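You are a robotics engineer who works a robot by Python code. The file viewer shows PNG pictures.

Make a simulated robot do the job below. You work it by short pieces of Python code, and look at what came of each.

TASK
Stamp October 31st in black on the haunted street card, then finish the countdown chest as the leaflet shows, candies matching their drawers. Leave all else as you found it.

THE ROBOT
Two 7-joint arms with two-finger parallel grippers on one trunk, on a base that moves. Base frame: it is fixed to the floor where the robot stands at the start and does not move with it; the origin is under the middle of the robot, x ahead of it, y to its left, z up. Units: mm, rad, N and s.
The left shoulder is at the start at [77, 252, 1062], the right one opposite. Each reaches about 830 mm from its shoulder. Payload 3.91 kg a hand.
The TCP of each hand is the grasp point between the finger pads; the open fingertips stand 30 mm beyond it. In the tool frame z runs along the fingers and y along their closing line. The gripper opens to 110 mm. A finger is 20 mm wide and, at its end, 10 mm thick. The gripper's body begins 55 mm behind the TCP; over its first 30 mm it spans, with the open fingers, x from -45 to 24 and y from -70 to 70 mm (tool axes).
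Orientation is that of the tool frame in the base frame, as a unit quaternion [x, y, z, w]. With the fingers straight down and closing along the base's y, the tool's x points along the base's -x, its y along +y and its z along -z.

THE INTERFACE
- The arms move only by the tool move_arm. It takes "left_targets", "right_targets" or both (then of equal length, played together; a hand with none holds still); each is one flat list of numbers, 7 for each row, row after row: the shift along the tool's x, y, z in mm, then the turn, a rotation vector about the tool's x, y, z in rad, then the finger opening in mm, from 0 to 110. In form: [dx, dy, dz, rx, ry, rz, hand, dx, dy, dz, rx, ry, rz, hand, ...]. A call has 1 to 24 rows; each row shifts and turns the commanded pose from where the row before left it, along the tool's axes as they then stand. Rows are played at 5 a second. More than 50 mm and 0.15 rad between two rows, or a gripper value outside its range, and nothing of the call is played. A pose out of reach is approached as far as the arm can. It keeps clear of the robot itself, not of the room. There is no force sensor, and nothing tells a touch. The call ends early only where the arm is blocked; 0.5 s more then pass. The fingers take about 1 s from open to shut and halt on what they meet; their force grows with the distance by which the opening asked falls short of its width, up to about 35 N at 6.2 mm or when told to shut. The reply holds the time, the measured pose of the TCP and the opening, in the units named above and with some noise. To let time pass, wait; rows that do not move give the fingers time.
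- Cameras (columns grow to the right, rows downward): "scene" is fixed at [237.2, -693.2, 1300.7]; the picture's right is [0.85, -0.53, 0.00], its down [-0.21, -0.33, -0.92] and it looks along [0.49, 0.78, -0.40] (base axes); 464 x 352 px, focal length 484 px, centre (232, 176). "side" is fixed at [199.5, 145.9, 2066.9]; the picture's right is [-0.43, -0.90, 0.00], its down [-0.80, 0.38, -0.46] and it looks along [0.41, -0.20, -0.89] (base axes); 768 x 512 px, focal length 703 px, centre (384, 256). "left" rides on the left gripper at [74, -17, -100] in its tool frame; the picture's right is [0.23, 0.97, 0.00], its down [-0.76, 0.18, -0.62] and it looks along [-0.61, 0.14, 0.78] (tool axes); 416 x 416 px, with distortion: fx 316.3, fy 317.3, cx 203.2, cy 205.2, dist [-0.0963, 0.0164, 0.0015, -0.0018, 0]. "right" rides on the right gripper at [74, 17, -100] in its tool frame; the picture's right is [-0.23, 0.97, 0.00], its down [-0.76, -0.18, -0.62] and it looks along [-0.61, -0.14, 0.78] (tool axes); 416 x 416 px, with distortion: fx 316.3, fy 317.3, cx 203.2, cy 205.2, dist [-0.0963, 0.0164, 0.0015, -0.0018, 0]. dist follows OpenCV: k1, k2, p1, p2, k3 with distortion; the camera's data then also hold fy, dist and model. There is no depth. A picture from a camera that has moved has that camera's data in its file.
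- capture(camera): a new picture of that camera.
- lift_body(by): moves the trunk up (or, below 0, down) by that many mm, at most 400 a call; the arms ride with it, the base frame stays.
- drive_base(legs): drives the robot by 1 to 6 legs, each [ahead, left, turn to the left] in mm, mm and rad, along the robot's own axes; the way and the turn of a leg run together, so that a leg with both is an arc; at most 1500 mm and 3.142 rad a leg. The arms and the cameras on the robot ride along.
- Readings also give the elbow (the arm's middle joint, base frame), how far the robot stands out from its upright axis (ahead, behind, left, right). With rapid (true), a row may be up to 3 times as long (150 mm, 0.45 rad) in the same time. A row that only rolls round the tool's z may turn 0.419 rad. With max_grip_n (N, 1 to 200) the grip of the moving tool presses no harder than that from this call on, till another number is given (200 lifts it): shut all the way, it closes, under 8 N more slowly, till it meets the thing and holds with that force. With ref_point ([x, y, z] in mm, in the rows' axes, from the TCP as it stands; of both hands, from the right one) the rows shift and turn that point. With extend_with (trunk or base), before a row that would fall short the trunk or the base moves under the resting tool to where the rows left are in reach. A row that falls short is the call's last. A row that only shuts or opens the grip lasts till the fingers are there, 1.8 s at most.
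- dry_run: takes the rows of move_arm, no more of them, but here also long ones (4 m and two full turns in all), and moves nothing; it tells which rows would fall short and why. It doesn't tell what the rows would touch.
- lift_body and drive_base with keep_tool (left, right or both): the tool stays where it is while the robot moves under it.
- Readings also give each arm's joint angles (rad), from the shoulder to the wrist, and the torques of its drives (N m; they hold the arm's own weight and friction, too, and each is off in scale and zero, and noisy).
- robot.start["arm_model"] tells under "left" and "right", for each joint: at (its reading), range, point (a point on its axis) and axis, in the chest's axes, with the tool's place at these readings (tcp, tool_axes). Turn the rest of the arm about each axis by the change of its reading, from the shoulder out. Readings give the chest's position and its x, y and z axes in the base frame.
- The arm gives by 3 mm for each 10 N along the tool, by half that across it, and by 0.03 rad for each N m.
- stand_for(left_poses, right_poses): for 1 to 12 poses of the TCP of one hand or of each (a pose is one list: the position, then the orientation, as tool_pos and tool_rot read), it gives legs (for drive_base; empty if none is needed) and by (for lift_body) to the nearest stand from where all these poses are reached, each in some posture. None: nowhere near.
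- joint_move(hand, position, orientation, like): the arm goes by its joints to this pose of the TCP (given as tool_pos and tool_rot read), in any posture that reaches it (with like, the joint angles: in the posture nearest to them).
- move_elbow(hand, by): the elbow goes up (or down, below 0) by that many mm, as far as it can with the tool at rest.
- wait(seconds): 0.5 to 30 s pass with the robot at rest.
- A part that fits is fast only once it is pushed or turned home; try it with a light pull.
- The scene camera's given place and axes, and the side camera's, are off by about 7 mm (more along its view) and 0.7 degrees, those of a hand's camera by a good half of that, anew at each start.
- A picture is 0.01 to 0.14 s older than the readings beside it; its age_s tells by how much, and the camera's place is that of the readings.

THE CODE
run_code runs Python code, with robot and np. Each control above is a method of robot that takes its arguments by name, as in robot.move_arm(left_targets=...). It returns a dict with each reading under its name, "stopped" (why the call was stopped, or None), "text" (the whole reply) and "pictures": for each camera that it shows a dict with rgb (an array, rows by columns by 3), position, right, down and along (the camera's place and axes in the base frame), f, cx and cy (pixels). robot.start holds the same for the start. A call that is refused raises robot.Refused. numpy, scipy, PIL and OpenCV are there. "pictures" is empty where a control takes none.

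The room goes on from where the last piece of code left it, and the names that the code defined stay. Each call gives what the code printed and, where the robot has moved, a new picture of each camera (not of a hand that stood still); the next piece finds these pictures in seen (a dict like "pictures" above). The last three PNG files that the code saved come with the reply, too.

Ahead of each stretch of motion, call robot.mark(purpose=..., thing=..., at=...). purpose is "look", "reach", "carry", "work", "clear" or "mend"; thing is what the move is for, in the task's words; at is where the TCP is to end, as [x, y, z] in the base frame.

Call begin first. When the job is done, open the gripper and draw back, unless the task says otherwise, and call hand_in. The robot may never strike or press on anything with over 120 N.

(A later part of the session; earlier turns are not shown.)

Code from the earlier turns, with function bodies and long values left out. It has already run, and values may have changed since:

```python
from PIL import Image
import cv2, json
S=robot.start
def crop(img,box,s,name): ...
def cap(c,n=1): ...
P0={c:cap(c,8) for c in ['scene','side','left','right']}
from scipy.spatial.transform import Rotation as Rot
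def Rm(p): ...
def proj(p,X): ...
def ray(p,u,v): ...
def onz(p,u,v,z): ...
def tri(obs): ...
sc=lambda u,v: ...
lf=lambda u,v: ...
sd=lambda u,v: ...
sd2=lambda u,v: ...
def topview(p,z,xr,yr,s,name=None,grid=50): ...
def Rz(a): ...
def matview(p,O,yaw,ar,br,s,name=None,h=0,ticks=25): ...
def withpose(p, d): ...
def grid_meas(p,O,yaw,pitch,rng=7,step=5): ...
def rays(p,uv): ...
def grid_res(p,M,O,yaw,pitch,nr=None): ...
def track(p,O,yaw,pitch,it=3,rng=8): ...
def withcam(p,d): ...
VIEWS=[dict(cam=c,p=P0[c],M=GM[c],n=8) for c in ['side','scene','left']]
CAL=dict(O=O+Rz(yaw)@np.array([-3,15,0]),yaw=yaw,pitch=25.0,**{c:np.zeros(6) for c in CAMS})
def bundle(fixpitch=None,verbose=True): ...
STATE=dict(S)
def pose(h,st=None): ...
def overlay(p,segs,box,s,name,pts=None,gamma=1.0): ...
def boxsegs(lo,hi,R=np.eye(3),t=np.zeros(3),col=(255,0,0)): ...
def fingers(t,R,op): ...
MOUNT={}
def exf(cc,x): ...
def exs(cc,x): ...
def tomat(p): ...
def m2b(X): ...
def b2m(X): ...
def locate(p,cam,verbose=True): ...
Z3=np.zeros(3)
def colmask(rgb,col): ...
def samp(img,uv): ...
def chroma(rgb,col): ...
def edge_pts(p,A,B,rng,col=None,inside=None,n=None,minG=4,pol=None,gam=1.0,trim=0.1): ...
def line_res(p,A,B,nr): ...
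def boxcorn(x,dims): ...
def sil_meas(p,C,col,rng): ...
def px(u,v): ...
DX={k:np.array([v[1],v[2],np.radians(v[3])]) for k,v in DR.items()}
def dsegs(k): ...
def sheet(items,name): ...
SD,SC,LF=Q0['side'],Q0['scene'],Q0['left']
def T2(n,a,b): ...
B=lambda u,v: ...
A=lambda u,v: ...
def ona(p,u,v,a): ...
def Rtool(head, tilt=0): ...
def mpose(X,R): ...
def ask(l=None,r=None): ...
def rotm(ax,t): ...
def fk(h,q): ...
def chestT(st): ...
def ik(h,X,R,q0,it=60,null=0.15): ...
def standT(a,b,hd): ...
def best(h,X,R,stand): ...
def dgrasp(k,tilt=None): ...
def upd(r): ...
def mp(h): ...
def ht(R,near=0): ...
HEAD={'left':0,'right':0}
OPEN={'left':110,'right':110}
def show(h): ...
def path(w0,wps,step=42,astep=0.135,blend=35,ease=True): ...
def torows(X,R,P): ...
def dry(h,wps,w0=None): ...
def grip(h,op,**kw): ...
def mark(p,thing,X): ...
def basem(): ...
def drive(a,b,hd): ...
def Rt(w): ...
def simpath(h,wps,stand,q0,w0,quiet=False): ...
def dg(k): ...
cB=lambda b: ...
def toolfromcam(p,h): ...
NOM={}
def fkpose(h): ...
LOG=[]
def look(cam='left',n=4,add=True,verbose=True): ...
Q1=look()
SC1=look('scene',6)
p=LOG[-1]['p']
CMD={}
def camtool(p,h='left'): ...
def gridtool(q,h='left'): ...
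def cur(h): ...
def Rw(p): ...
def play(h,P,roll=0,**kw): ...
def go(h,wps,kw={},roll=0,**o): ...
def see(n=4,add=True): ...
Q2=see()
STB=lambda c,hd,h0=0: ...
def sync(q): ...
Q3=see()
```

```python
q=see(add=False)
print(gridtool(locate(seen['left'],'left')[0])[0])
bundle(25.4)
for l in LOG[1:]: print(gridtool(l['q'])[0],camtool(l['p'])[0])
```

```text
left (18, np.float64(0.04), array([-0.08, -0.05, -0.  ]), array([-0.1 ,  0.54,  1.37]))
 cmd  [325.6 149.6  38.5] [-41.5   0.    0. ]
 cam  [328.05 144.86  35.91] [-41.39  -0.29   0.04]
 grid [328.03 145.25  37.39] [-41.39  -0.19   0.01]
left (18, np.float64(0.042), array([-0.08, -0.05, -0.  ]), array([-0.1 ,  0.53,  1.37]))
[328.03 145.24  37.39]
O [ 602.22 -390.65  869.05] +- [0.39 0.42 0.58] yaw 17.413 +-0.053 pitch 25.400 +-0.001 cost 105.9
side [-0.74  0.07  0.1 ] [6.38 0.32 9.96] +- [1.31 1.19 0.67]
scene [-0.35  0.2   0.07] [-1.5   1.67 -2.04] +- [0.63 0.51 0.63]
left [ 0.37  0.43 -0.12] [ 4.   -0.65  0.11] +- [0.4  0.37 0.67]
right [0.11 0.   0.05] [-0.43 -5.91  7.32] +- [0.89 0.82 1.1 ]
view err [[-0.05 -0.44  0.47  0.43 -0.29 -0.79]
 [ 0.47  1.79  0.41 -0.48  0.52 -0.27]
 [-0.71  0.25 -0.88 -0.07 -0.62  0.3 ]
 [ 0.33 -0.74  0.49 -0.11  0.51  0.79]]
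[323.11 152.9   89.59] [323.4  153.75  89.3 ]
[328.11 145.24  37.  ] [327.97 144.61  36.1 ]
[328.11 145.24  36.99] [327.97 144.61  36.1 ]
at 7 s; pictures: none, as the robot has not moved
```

```python
X,R=gridtool(q); CMD['left']=(X+[0,0.5,-0.2],R)
play('left',np.array([(325.7,149.5,37.5,-41.5,0,56),(325.7,149.5,37.5,-41.5,0,30)]))
show('left')
Q4=see()
crop(Q4['rgb'],(60,40,340,290),4,'a.png')
```

```text
left [324.66 150.7   37.65] head/tilt/roll [-41.43   0.25  -0.06] open 44.1 q [ 2.21  0.19 -1.59  0.91  1.63 -1.61  0.34] elbow [148. 408. 211.] t 7.3
left (22, np.float64(0.042), array([-0.08, -0.03, -0.06]), array([-0.63,  0.83, -0.28]))
 cmd  [325.7 149.5  37.5] [-41.5   0.    0. ]
 cam  [325.27 149.12  38.  ] [-41.32   0.18   0.04]
 grid [324.66 149.75  37.82] [-41.38   0.26   0.  ]
at 7 s; pictures: scene, left, side, a.png
```

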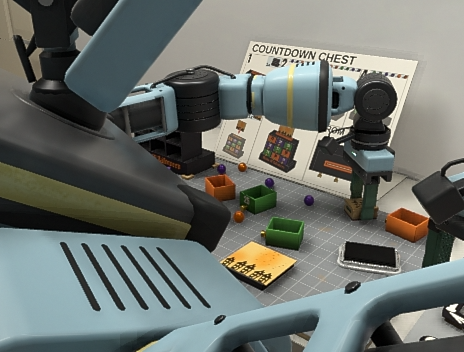

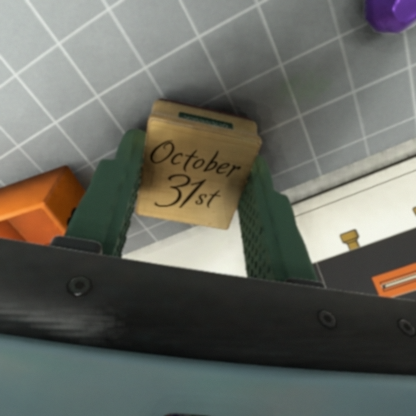

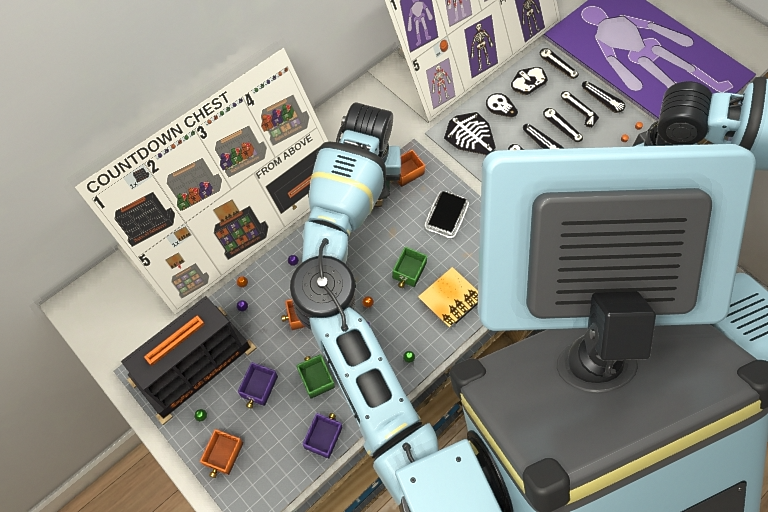

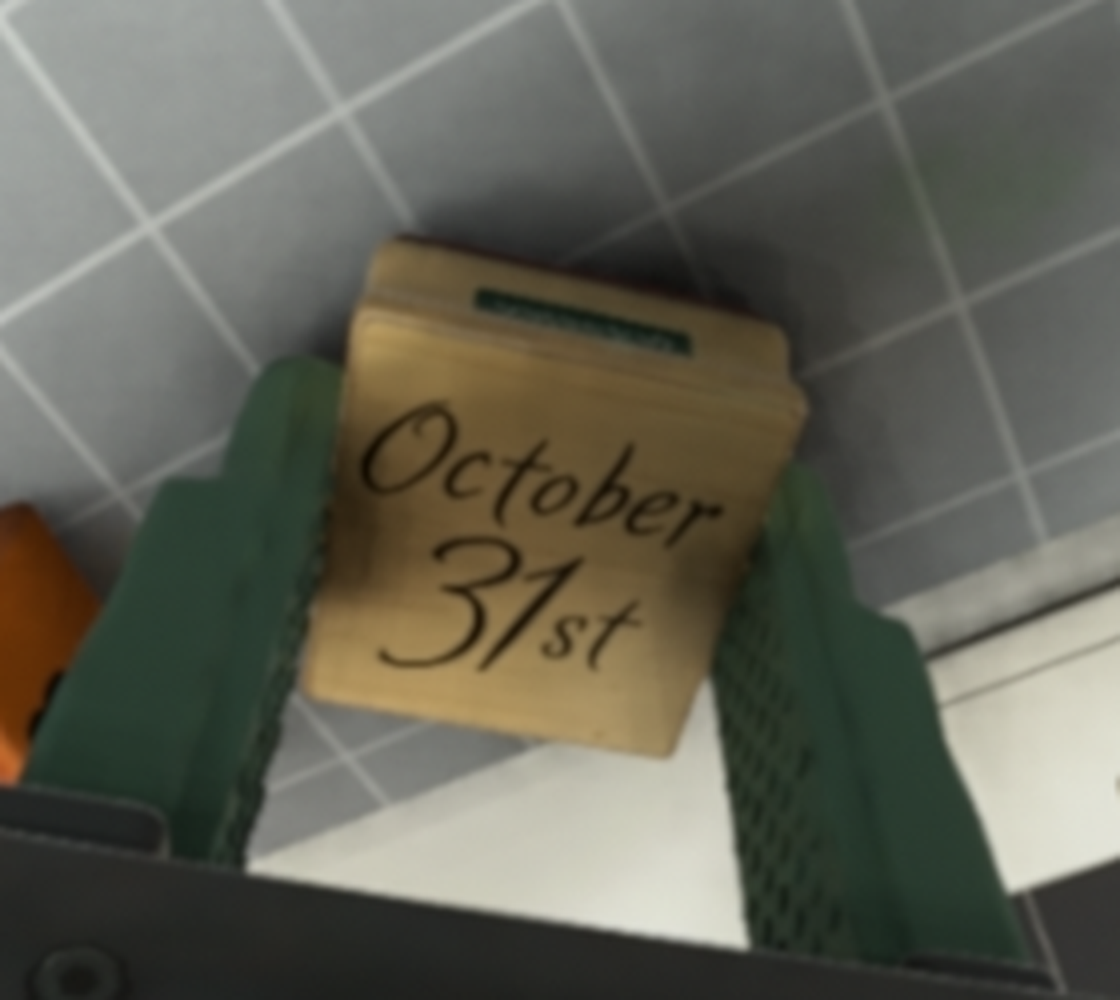

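```python
mark('carry','stamp to the black ink pad',(193.2,71.2,54))
go('left',[(325,149.7,88,-41.5,0,30),(193.2,71.4,88,-66,0,30),(193.2,71.4,66,-66,0,30)])
Q5=see()
PADB=boxsegs((-38,-24,12),(38,24,16),Rz(np.radians(114)),np.array([193.6,70.8,0]),(255,255,0))
overlay(Q5,PADB,(0,0,416,300),3.5,'a.png',gamma=0.7);overlay(Q1,PADB,(80,130,220,240),8,'b.png',gamma=0.5);
```

```text
left [193.74  71.44  67.75] head/tilt/roll [-66.08   0.3   -0.11] open 44.1 q [ 2.24  0.09 -1.52  1.24  1.65 -1.66  0.33] elbow [139. 375. 228.] t 9.2
left (32, np.float64(0.06), array([-0.07,  0.04, -0.05]), array([0.2 , 0.54, 0.45]))
 cmd  [193.2  71.4  66. ] [-66.   0.   0.]
 cam  [193.44  70.06  65.08] [-65.85   0.18   0.01]
 grid [193.51  70.44  65.59] [-65.89   0.23  -0.06]
at 9 s; pictures: scene, left, side, a.png, b.png
```

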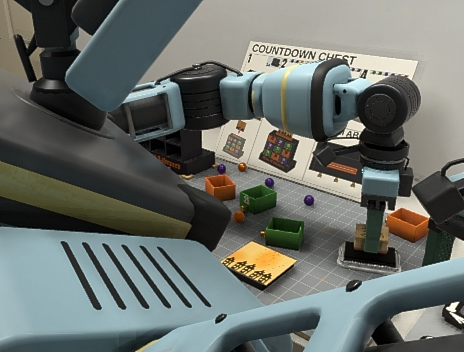

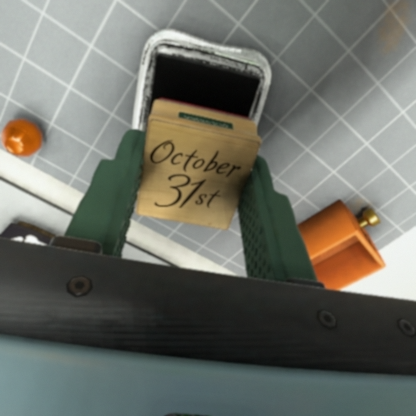

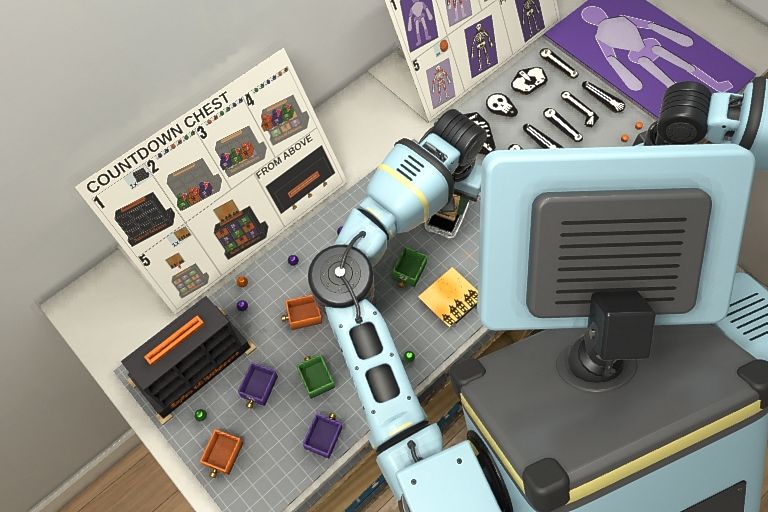

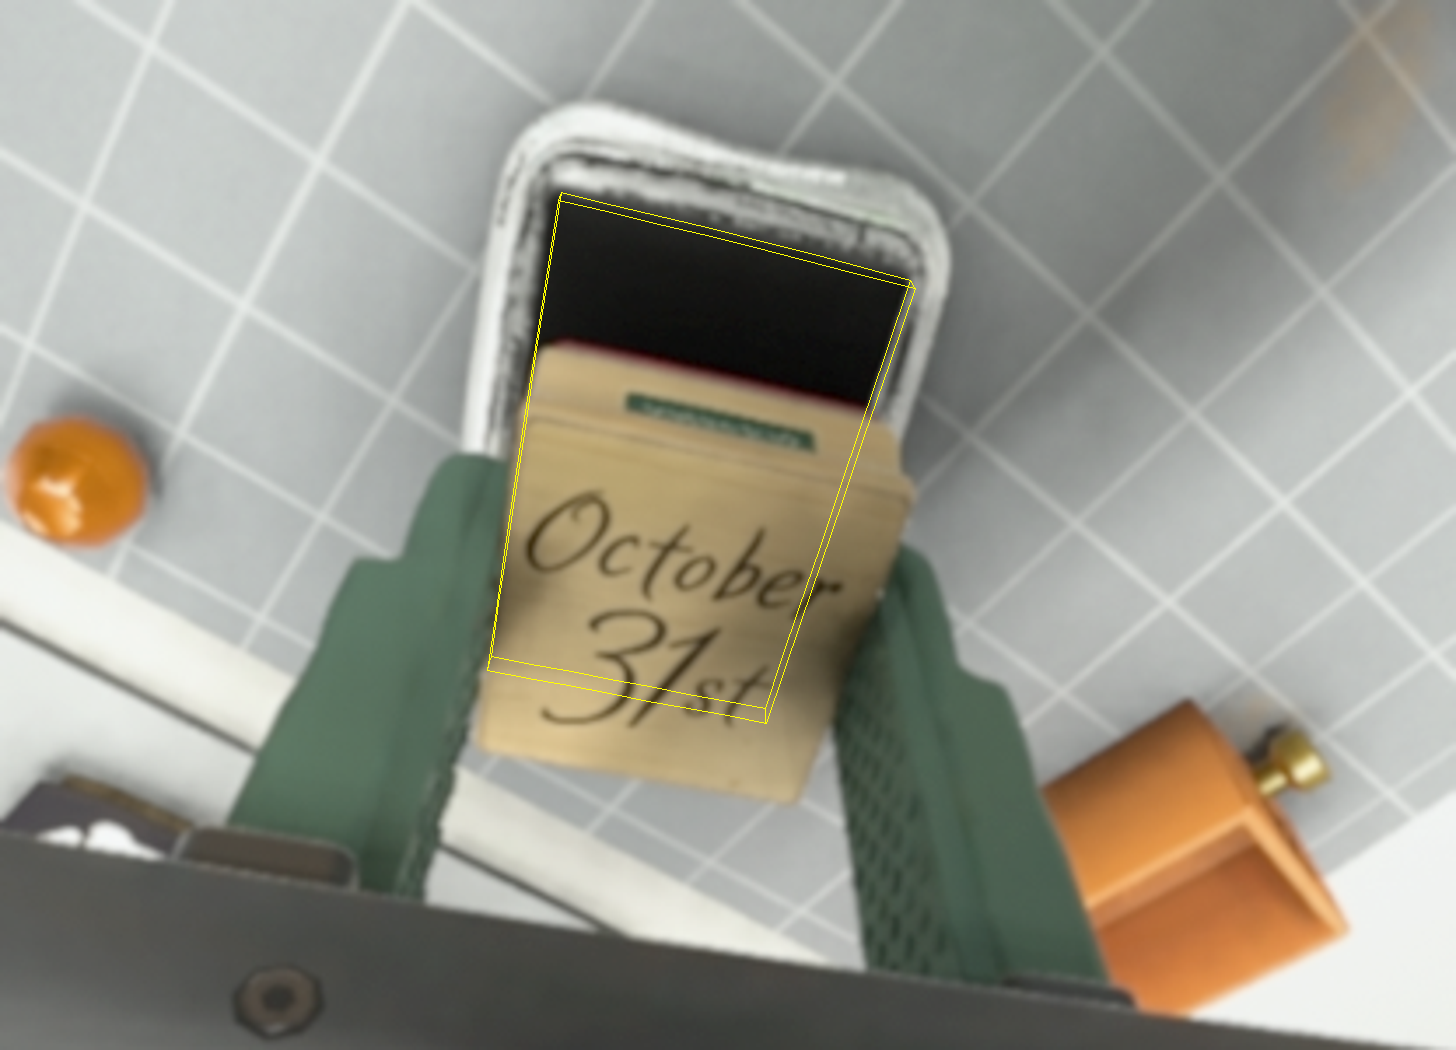

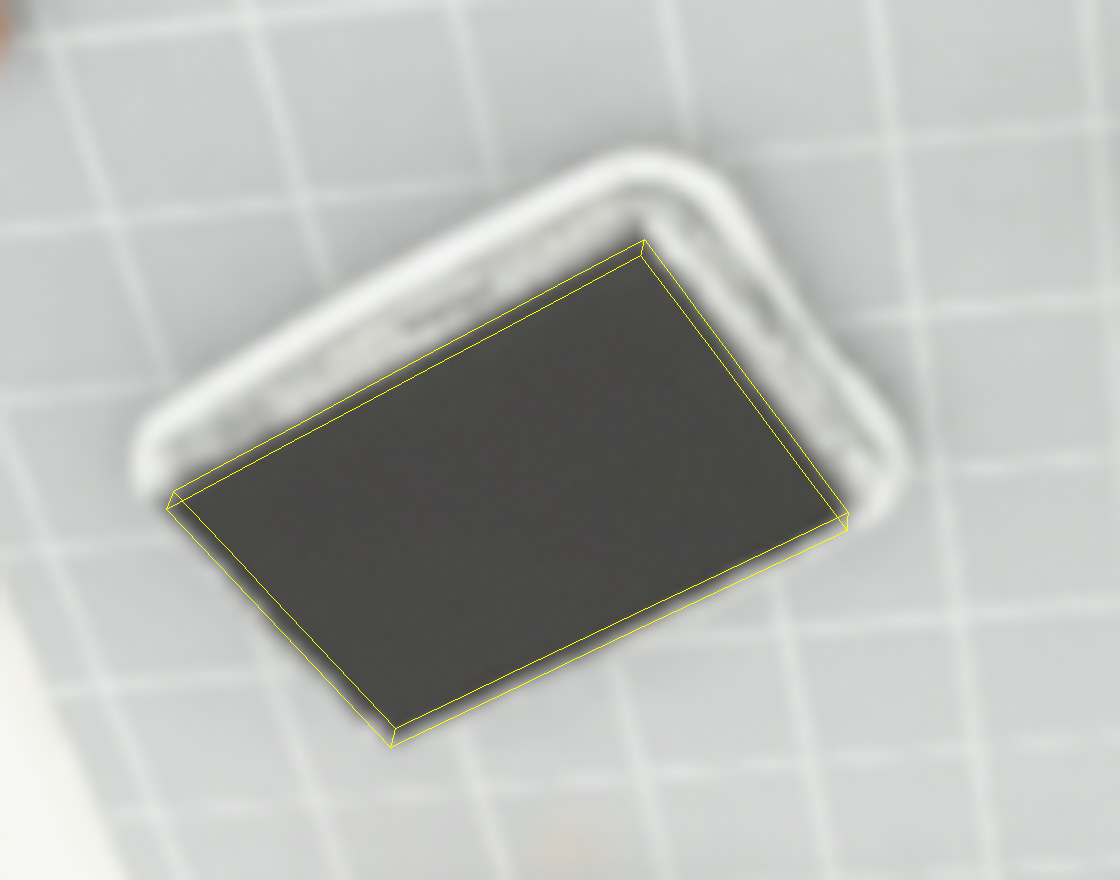

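```python
mark('work','ink the stamp on the black pad',(193.0,71.4,53))
tq0=np.array(STATE['left_joint torques'])
play('left',np.array([(193.0,71.5,z,-66,0,30) for z in (58,54,51,48.5,48.5)])); show('left')
Q6=see(add=False); print(np.array(STATE['left_joint torques'])-tq0)
crop(Q6['rgb'],(60,0,340,290),4,'a.png')
```

```text
left [193.55  71.5   53.65] head/tilt/roll [-66.08   0.41  -0.07] open 44.1 q [ 2.22  0.1  -1.55  1.25  1.64 -1.62  0.34] elbow [140. 376. 223.] t 10.3
left (29, np.float64(0.076), array([ 0.02, -0.13,  0.18]), array([-0.7 , -0.16,  0.65]))
 cmd  [193.   71.5  48.5] [-66.   0.   0.]
 cam  [192.78  71.45  53.06] [-66.04   0.25  -0.05]
 grid [192.5   71.44  53.79] [-65.87   0.29   0.07]
[-7.41 -0.47 -3.46  0.83 -0.08  0.18  0.  ]
at 10 s; pictures: scene, left, side, a.png
```

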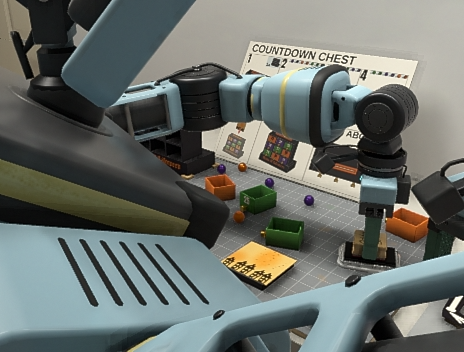

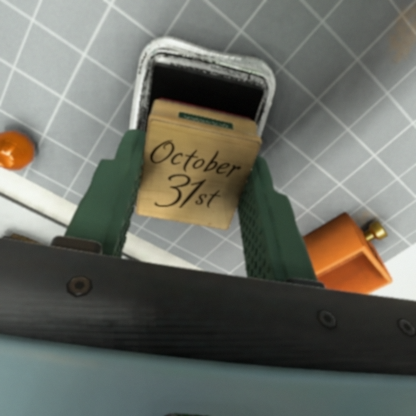

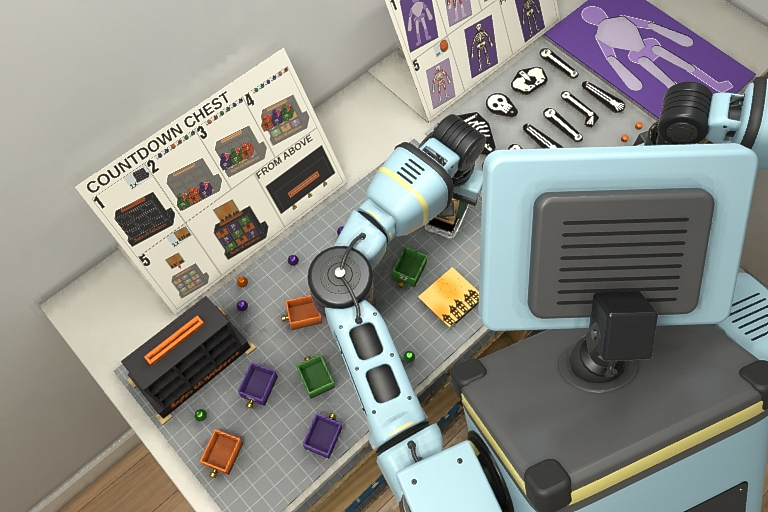

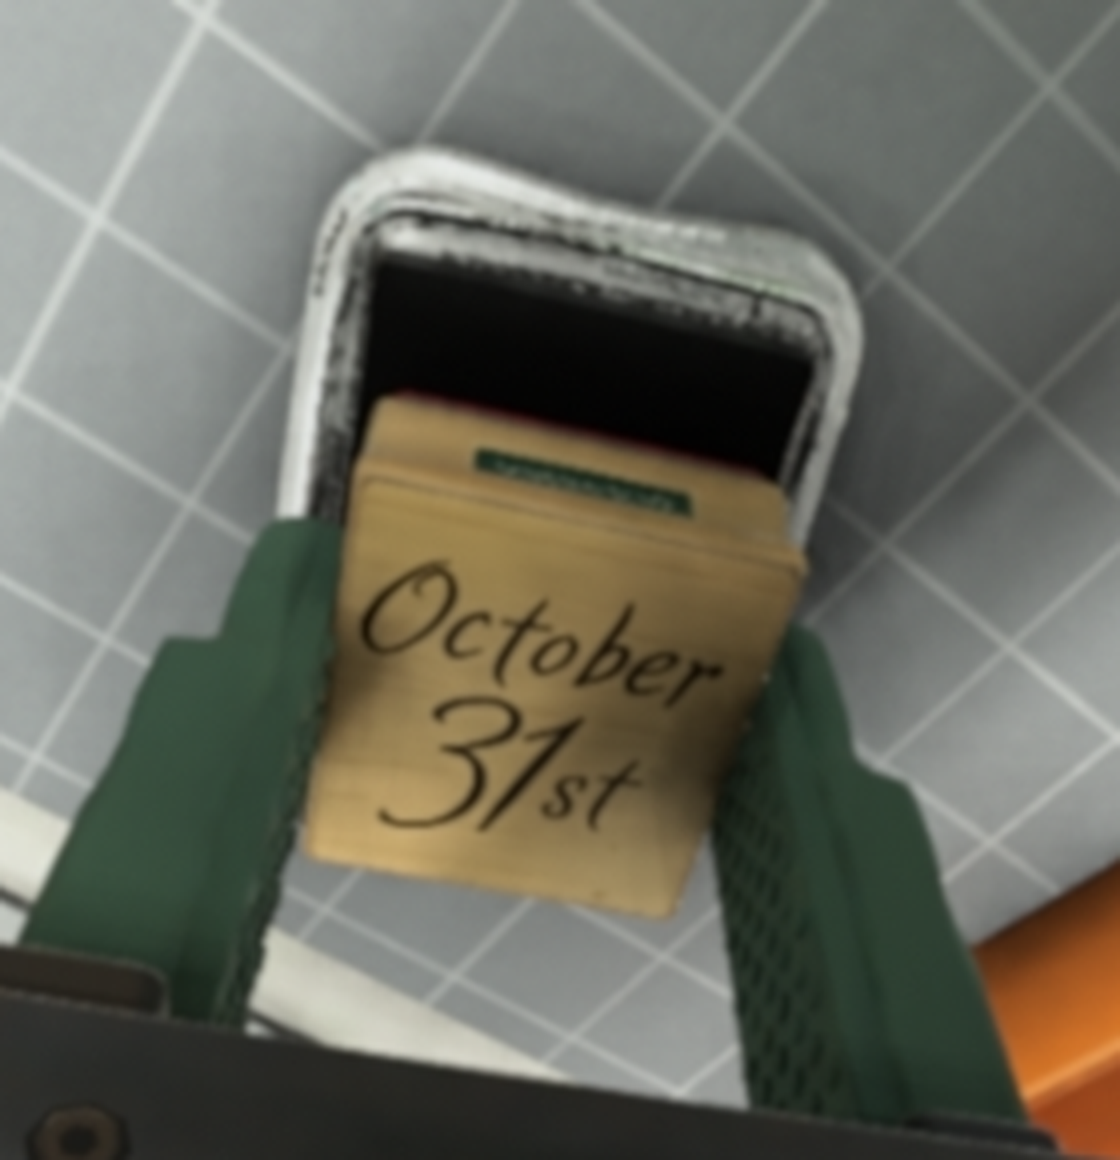

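```python
print(onz(Q1,80+708/4,160/4,13.5),onz(Q1,80+511/4,413/4,13.5),onz(Q1,80+915/4,378/4,13.5))
play('left',np.array([(193.0,71.5,z,-66,0,30) for z in (48.5,56,72)]))
mark('carry','stamp to the haunted street card',(79,191,51))
go('left',[(185,80,92,-72,0,30),(85,185,90,-172,0,30),(79,191,80,-179.7,0,30),(79,191,62,-179.7,0,30)],blend=20)
Q7=see()
CARD=lambda col=(255,0,255):boxsegs((-40.6,-44.6,12),(40.6,44.6,13.5),Rz(np.radians(0.3)),np.array([63.15,191.8,0]),col)
overlay(Q7,CARD(),(0,0,416,300),3.5,'a.png',gamma=0.8);
```

```text
[ 55.33 191.18  13.5 ] [103.4  147.46  13.5 ] [103.43 236.19  13.5 ]
left [ 77.34 192.52  62.55] head/tilt/roll [-179.92   -0.23    0.03] open 44.1 q [ 2.16  0.44 -1.42  2.03  1.67 -1.71 -1.2 ] elbow [159. 487. 209.] t 15.1
left (48, np.float64(0.048), array([ 0.02,  0.17, -0.05]), array([-0.89,  1.43, -0.78]))
 cmd  [ 79. 191.  62.] [-179.7    0.     0. ]
 cam  [ 78.04 191.14  63.34] [-179.65   -0.36    0.14]
 grid [ 76.85 192.66  62.78] [-179.7    -0.19    0.13]
at 15 s; pictures: scene, left, side, a.png
```

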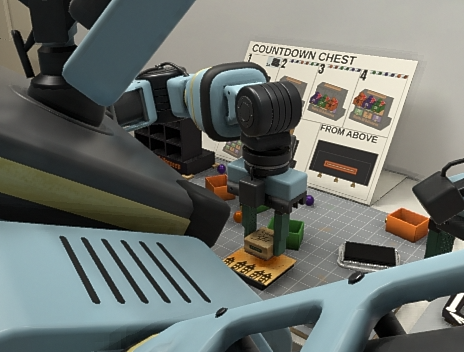

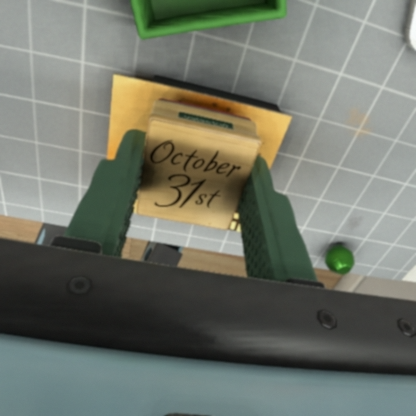

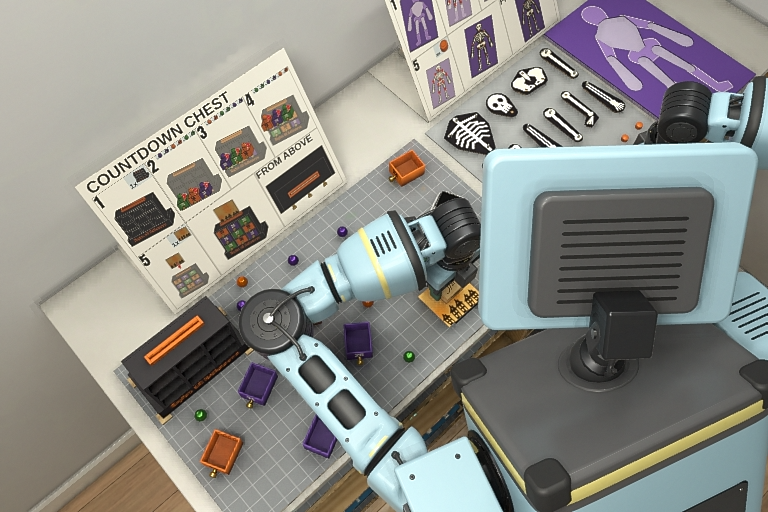

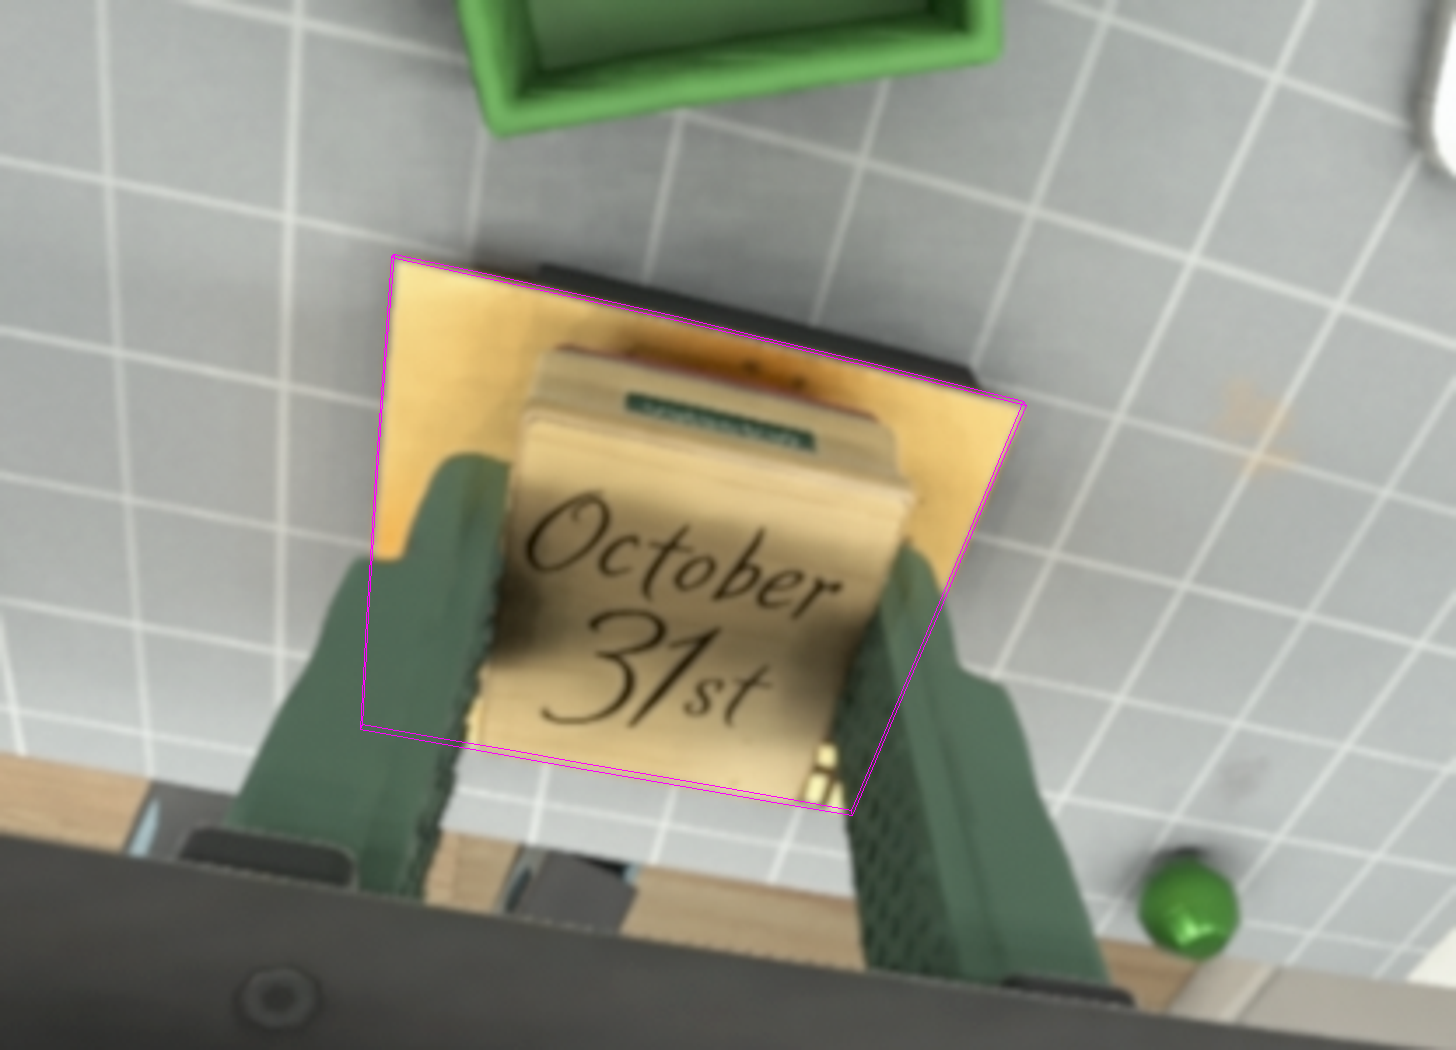

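```python
mark('work','stamp October 31st on the card',(79,191,51))
tq0=np.array(STATE['left_joint torques'])
play('left',np.array([(80.3,190.6,z,-179.7,0,30) for z in (57,54.5,52.5,50,47.5,45.5,45.5,45.5)])); show('left')
Q8=see(add=False); print(np.array(STATE['left_joint torques'])-tq0)
overlay(Q8,CARD(),(0,0,416,300),3.5,'a.png',gamma=0.8);
```

```text
left [ 79.09 192.08  50.05] head/tilt/roll [-179.81   -0.02   -0.11] open 44.1 q [ 2.14  0.44 -1.43  2.02  1.64 -1.7  -1.21] elbow [160. 488. 203.] t 16.8
left (43, np.float64(0.049), array([ 0.  , -0.07,  0.14]), array([-1.2 ,  1.11, -0.05]))
 cmd  [ 80.3 190.6  45.5] [-179.7    0.     0. ]
 cam  [ 79.58 191.85  50.47] [-179.72    0.01   -0.01]
 grid [ 78.53 192.77  50.33] [-179.58   -0.06   -0.01]
[-6.05 -1.55 -4.14  0.92  0.05  0.72  0.04]
at 17 s; pictures: scene, left, side, a.png
```

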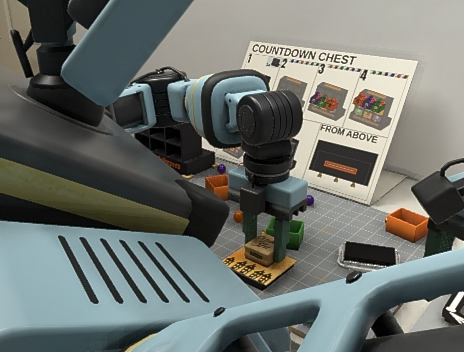

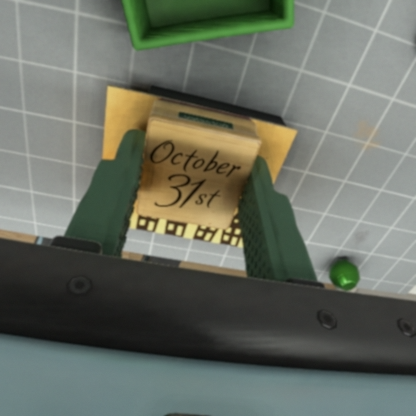

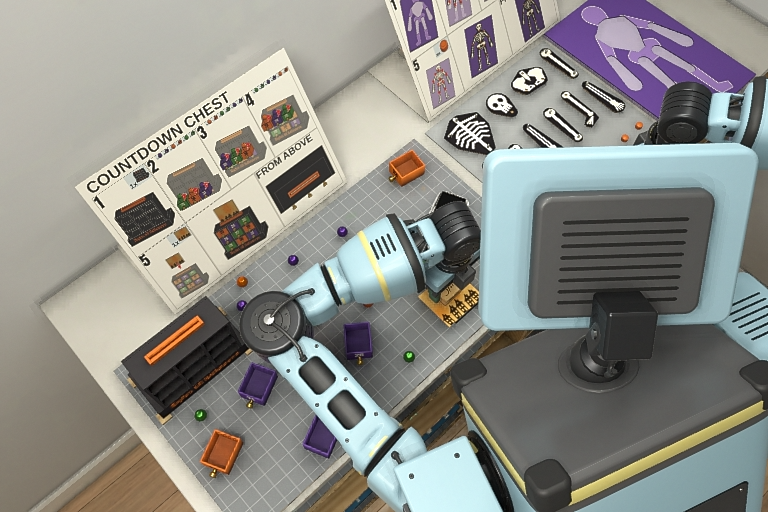

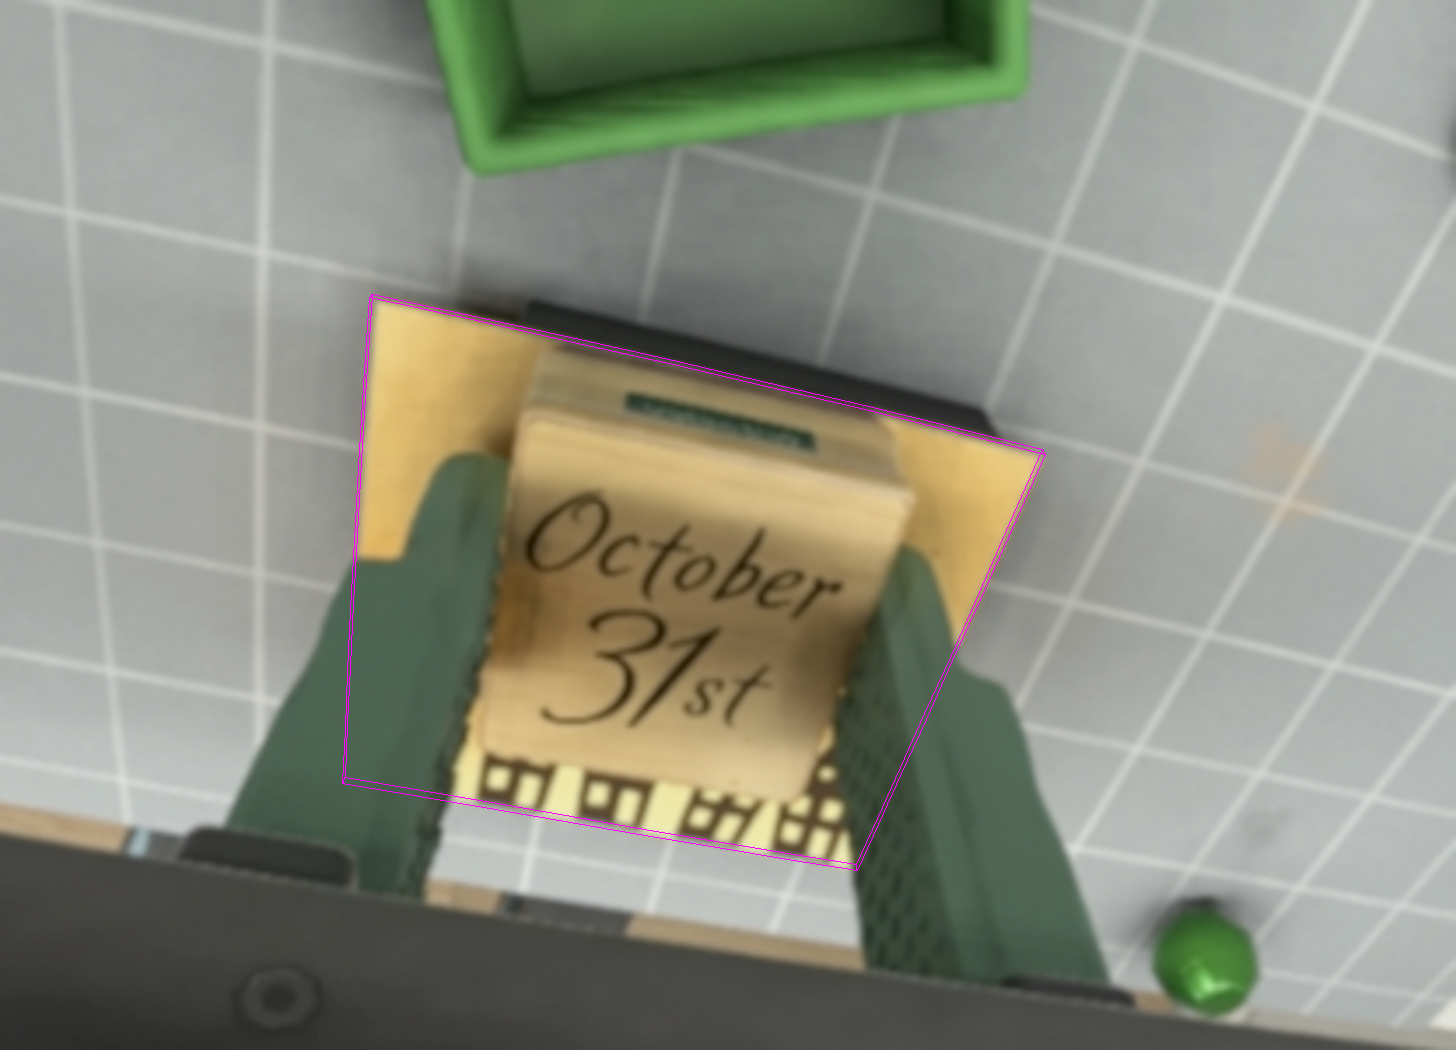

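```python
play('left',np.array([(80.3,190.6,z,-179.7,0,30) for z in (48,52,58,72)]))
mark('carry','stamp back to its place',(325,150,38))
go('left',[(88,190,92,-175,0,30),(318,151,90,-46,0,30),(325.2,149.6,75,-41.5,0,30),(325.2,149.6,48,-41.5,0,30)],blend=20)
Q9=see()
SD2=look('side',8); SC2=look('scene',8)
I=[matview(p,Z3,0,(10,115),(135,250),6,h=13.5) for p in (SD2,SC2)]
J=Image.new('RGB',(1380,630)); J.paste(I[0],(0,0)); J.paste(I[1],(690,0)); J.save('a.png')
```

```text
left [326.23 152.72  49.55] head/tilt/roll [-41.76   0.     0.  ] open 44.1 q [ 2.21  0.18 -1.55  0.89  1.61 -1.64  0.32] elbow [144. 404. 216.] t 22.3
left (22, np.float64(0.054), array([0.02, 0.14, 0.16]), array([-0.25,  1.31,  1.31]))
 cmd  [325.2 149.6  48. ] [-41.5   0.    0. ]
 cam  [327.11 149.87  48.89] [-41.87   0.1    0.05]
 grid [326.73 151.4   50.03] [-41.71  -0.02  -0.02]
side (290, np.float64(0.034), array([0.03, 0.02, 0.01]), array([ 0.27, -0.74,  0.45]))
scene (77, np.float64(0.035), array([ 0.01,  0.02, -0.02]), array([-0.23,  0.02,  0.44]))
at 22 s; pictures: scene, left, side, a.png
```

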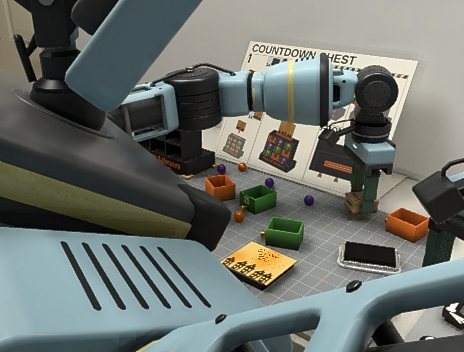

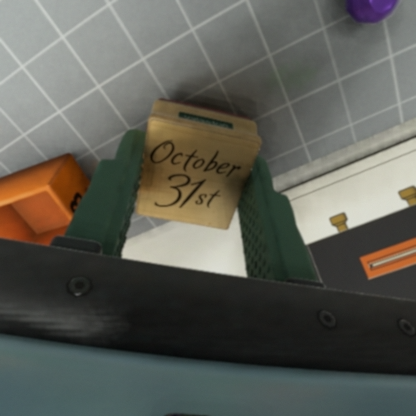

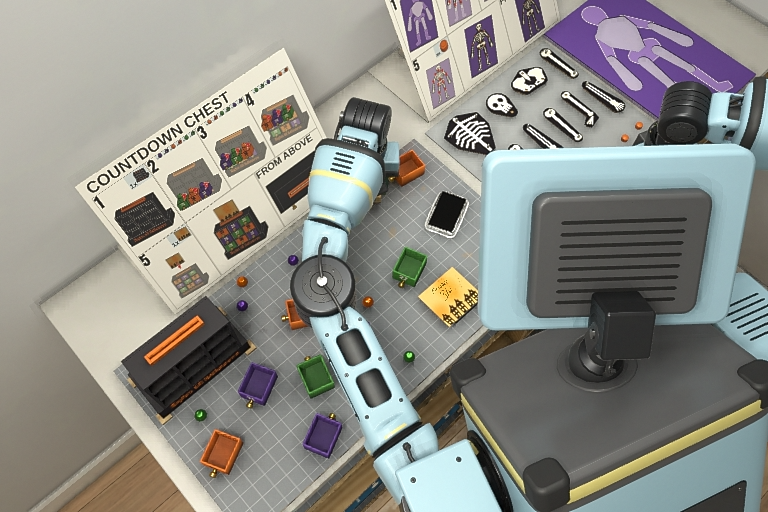

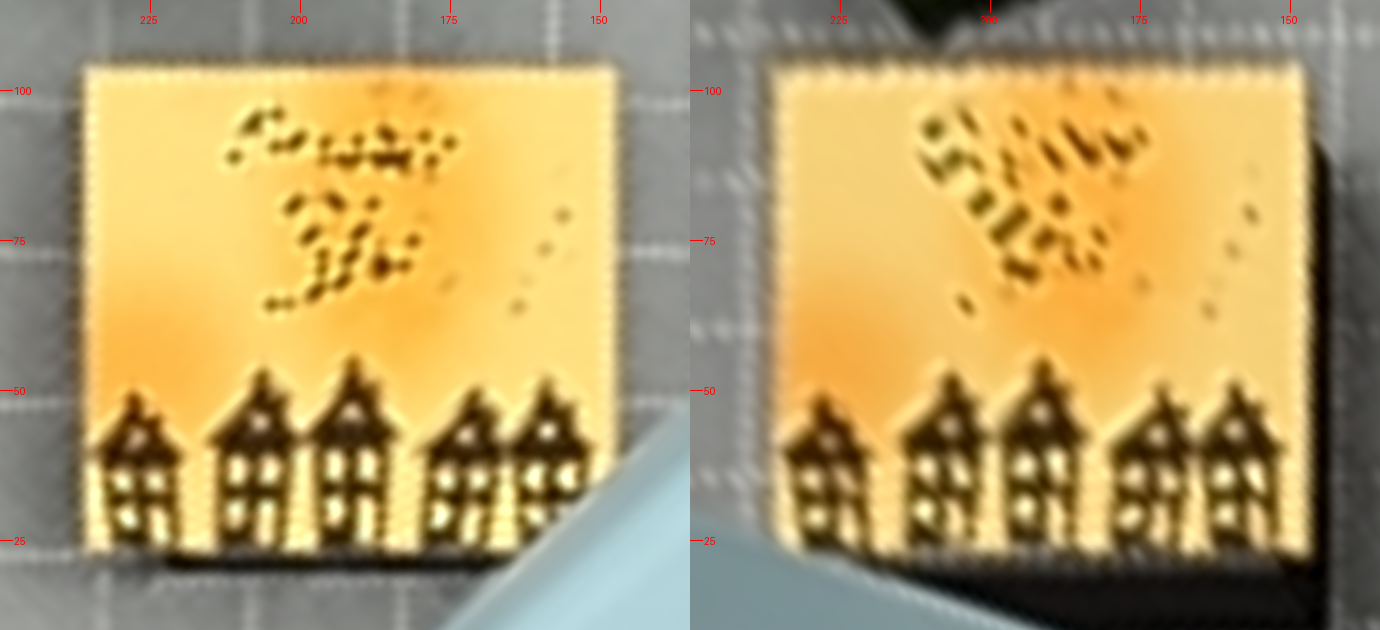

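```python
play('left',np.array([(324.6,149.0,z,-41.4,0,30) for z in (42,38.5,36.5)]))
mark('clear','stamp',(318,162,88))
grip('left',62)
go('left',[(324.6,149.0,66,-41.4,0,62),(318,162,88,-42,0,44)],blend=10)
Q10=see(8)
overlay(Q10,[],(0,60,260,260),5,'a.png',gamma=0.8);
```

```text
left [323.04 150.57  36.15] head/tilt/roll [-41.43   0.     0.  ] open 61.9 q [ 2.19  0.18 -1.55  0.91  1.6  -1.62  0.34] elbow [148. 406. 210.] t 23.8
left [316.6  164.12  88.95] head/tilt/roll [-41.79   0.14  -0.09] open 43.7 q [ 2.26  0.23 -1.51  0.97  1.62 -1.71  0.35] elbow [148. 420. 234.] t 24.9
left (31, np.float64(0.061), array([ 0.06, -0.04,  0.07]), array([ 0.06,  0.65, -0.48]))
 cmd  [318. 162.  88.] [-42.   0.   0.]
 cam  [316.95 161.12  89.86] [-41.89   0.26  -0.12]
 grid [317.12 161.96  89.37] [-41.82   0.25  -0.05]
at 25 s; pictures: scene, left, side, a.png
```

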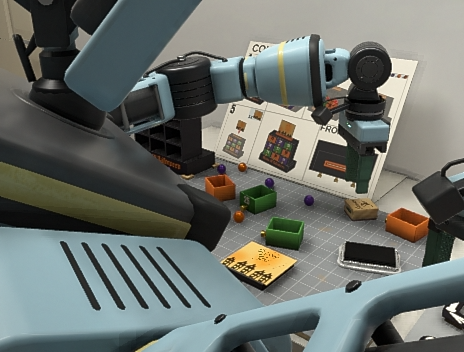

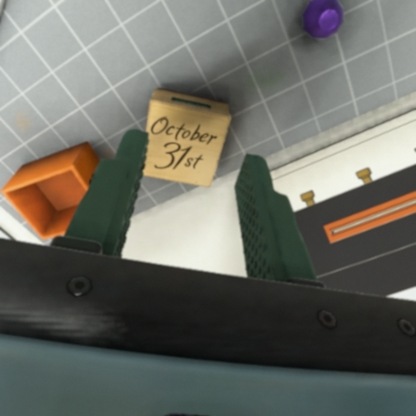

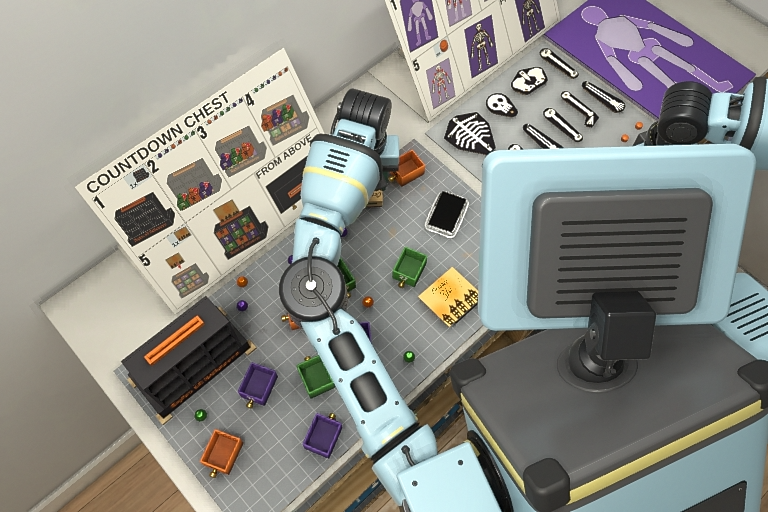

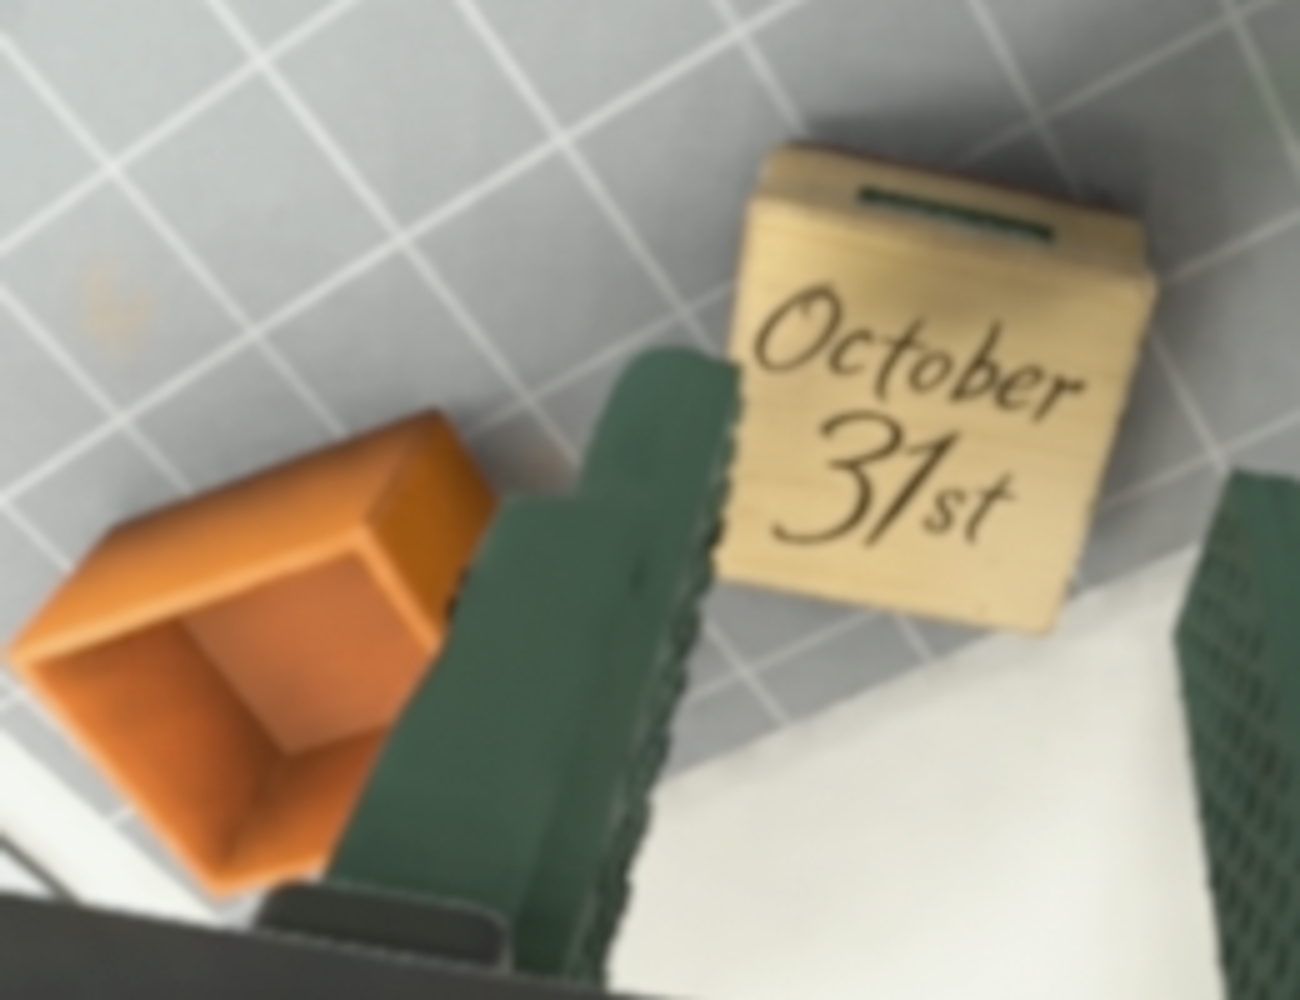

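```python
def planeview(p,P0_,U,V,ur,vr,s,gamma=1):
    u=np.arange(ur[0],ur[1],1/s)+0.5/s; v=np.arange(vr[1],vr[0],-1/s)-0.5/s
    UU,VV=np.meshgrid(u,v); W=P0_+UU.reshape(-1,1)*U+VV.reshape(-1,1)*V
    uv=proj(p,W)-0.5; img=(255*(p['rgb']/255.)**gamma).astype(np.uint8)
    return Image.fromarray(cv2.remap(img,uv[:,0].reshape(UU.shape).astype(np.float32),uv[:,1].reshape(UU.shape).astype(np.float32),cv2.INTER_CUBIC))
def front(p,k,s=8):
    x=DX[k]; R=Rz(x[2]); return planeview(p,np.r_[x[:2],0]+R@[-27.6,0,0],R@[0,-1,0],np.array([0,0,1.]),(-26,26),(-4,36),s,0.7)
def row(ims,name):
    I=Image.new('RGB',(sum(i.width for i in ims),max(i.height for i in ims))); x=0
    for i in ims: I.paste(i,(x,0)); x+=i.width
    I.save(name)
row([front(p,'oF') for p in (Q9,Q4,SD2)],'a.png')
row([front(SD2,'p31'),front(SC,'p24'),front(SD2,'g27')],'b.png')
bundle(25.4)
```

```text
O [ 602.38 -391.32  868.92] +- [0.21 0.17 0.49] yaw 17.314 +-0.040 pitch 25.400 +-0.001 cost 168.6
side [-0.74  0.12  0.19] [ 5.91 -0.46 10.51] +- [1.17 1.15 0.51]
scene [-0.35  0.3   0.11] [-1.87  1.82 -2.25] +- [0.58 0.49 0.36]
left [ 0.35  0.37 -0.06] [ 3.6  -0.43  0.45] +- [0.16 0.32 0.42]
right [0.11 0.   0.05] [-0.43 -5.91  7.32] +- [0.89 0.82 1.1 ]
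view err [[ 0.14 -0.25  0.28  0.71 -0.24 -0.85]
 [ 0.46  2.25  0.19 -0.53  0.3  -0.27]
 [-1.16 -0.08 -1.23  0.11 -0.98  0.25]
 [-0.09 -0.93  0.12  0.12  0.1   0.76]
 [-0.19  0.66 -1.02 -0.38 -0.02 -0.21]
 [-0.57 -0.05 -0.69  0.29  0.17  0.41]
 [-0.38  1.69 -1.05 -0.26  0.1  -0.7 ]
 [ 0.3   0.94  2.6  -0.58  0.58  1.16]
 [ 1.14 -0.04  0.89  0.16  0.22 -0.48]]
at 25 s; pictures: a.png, b.png
```

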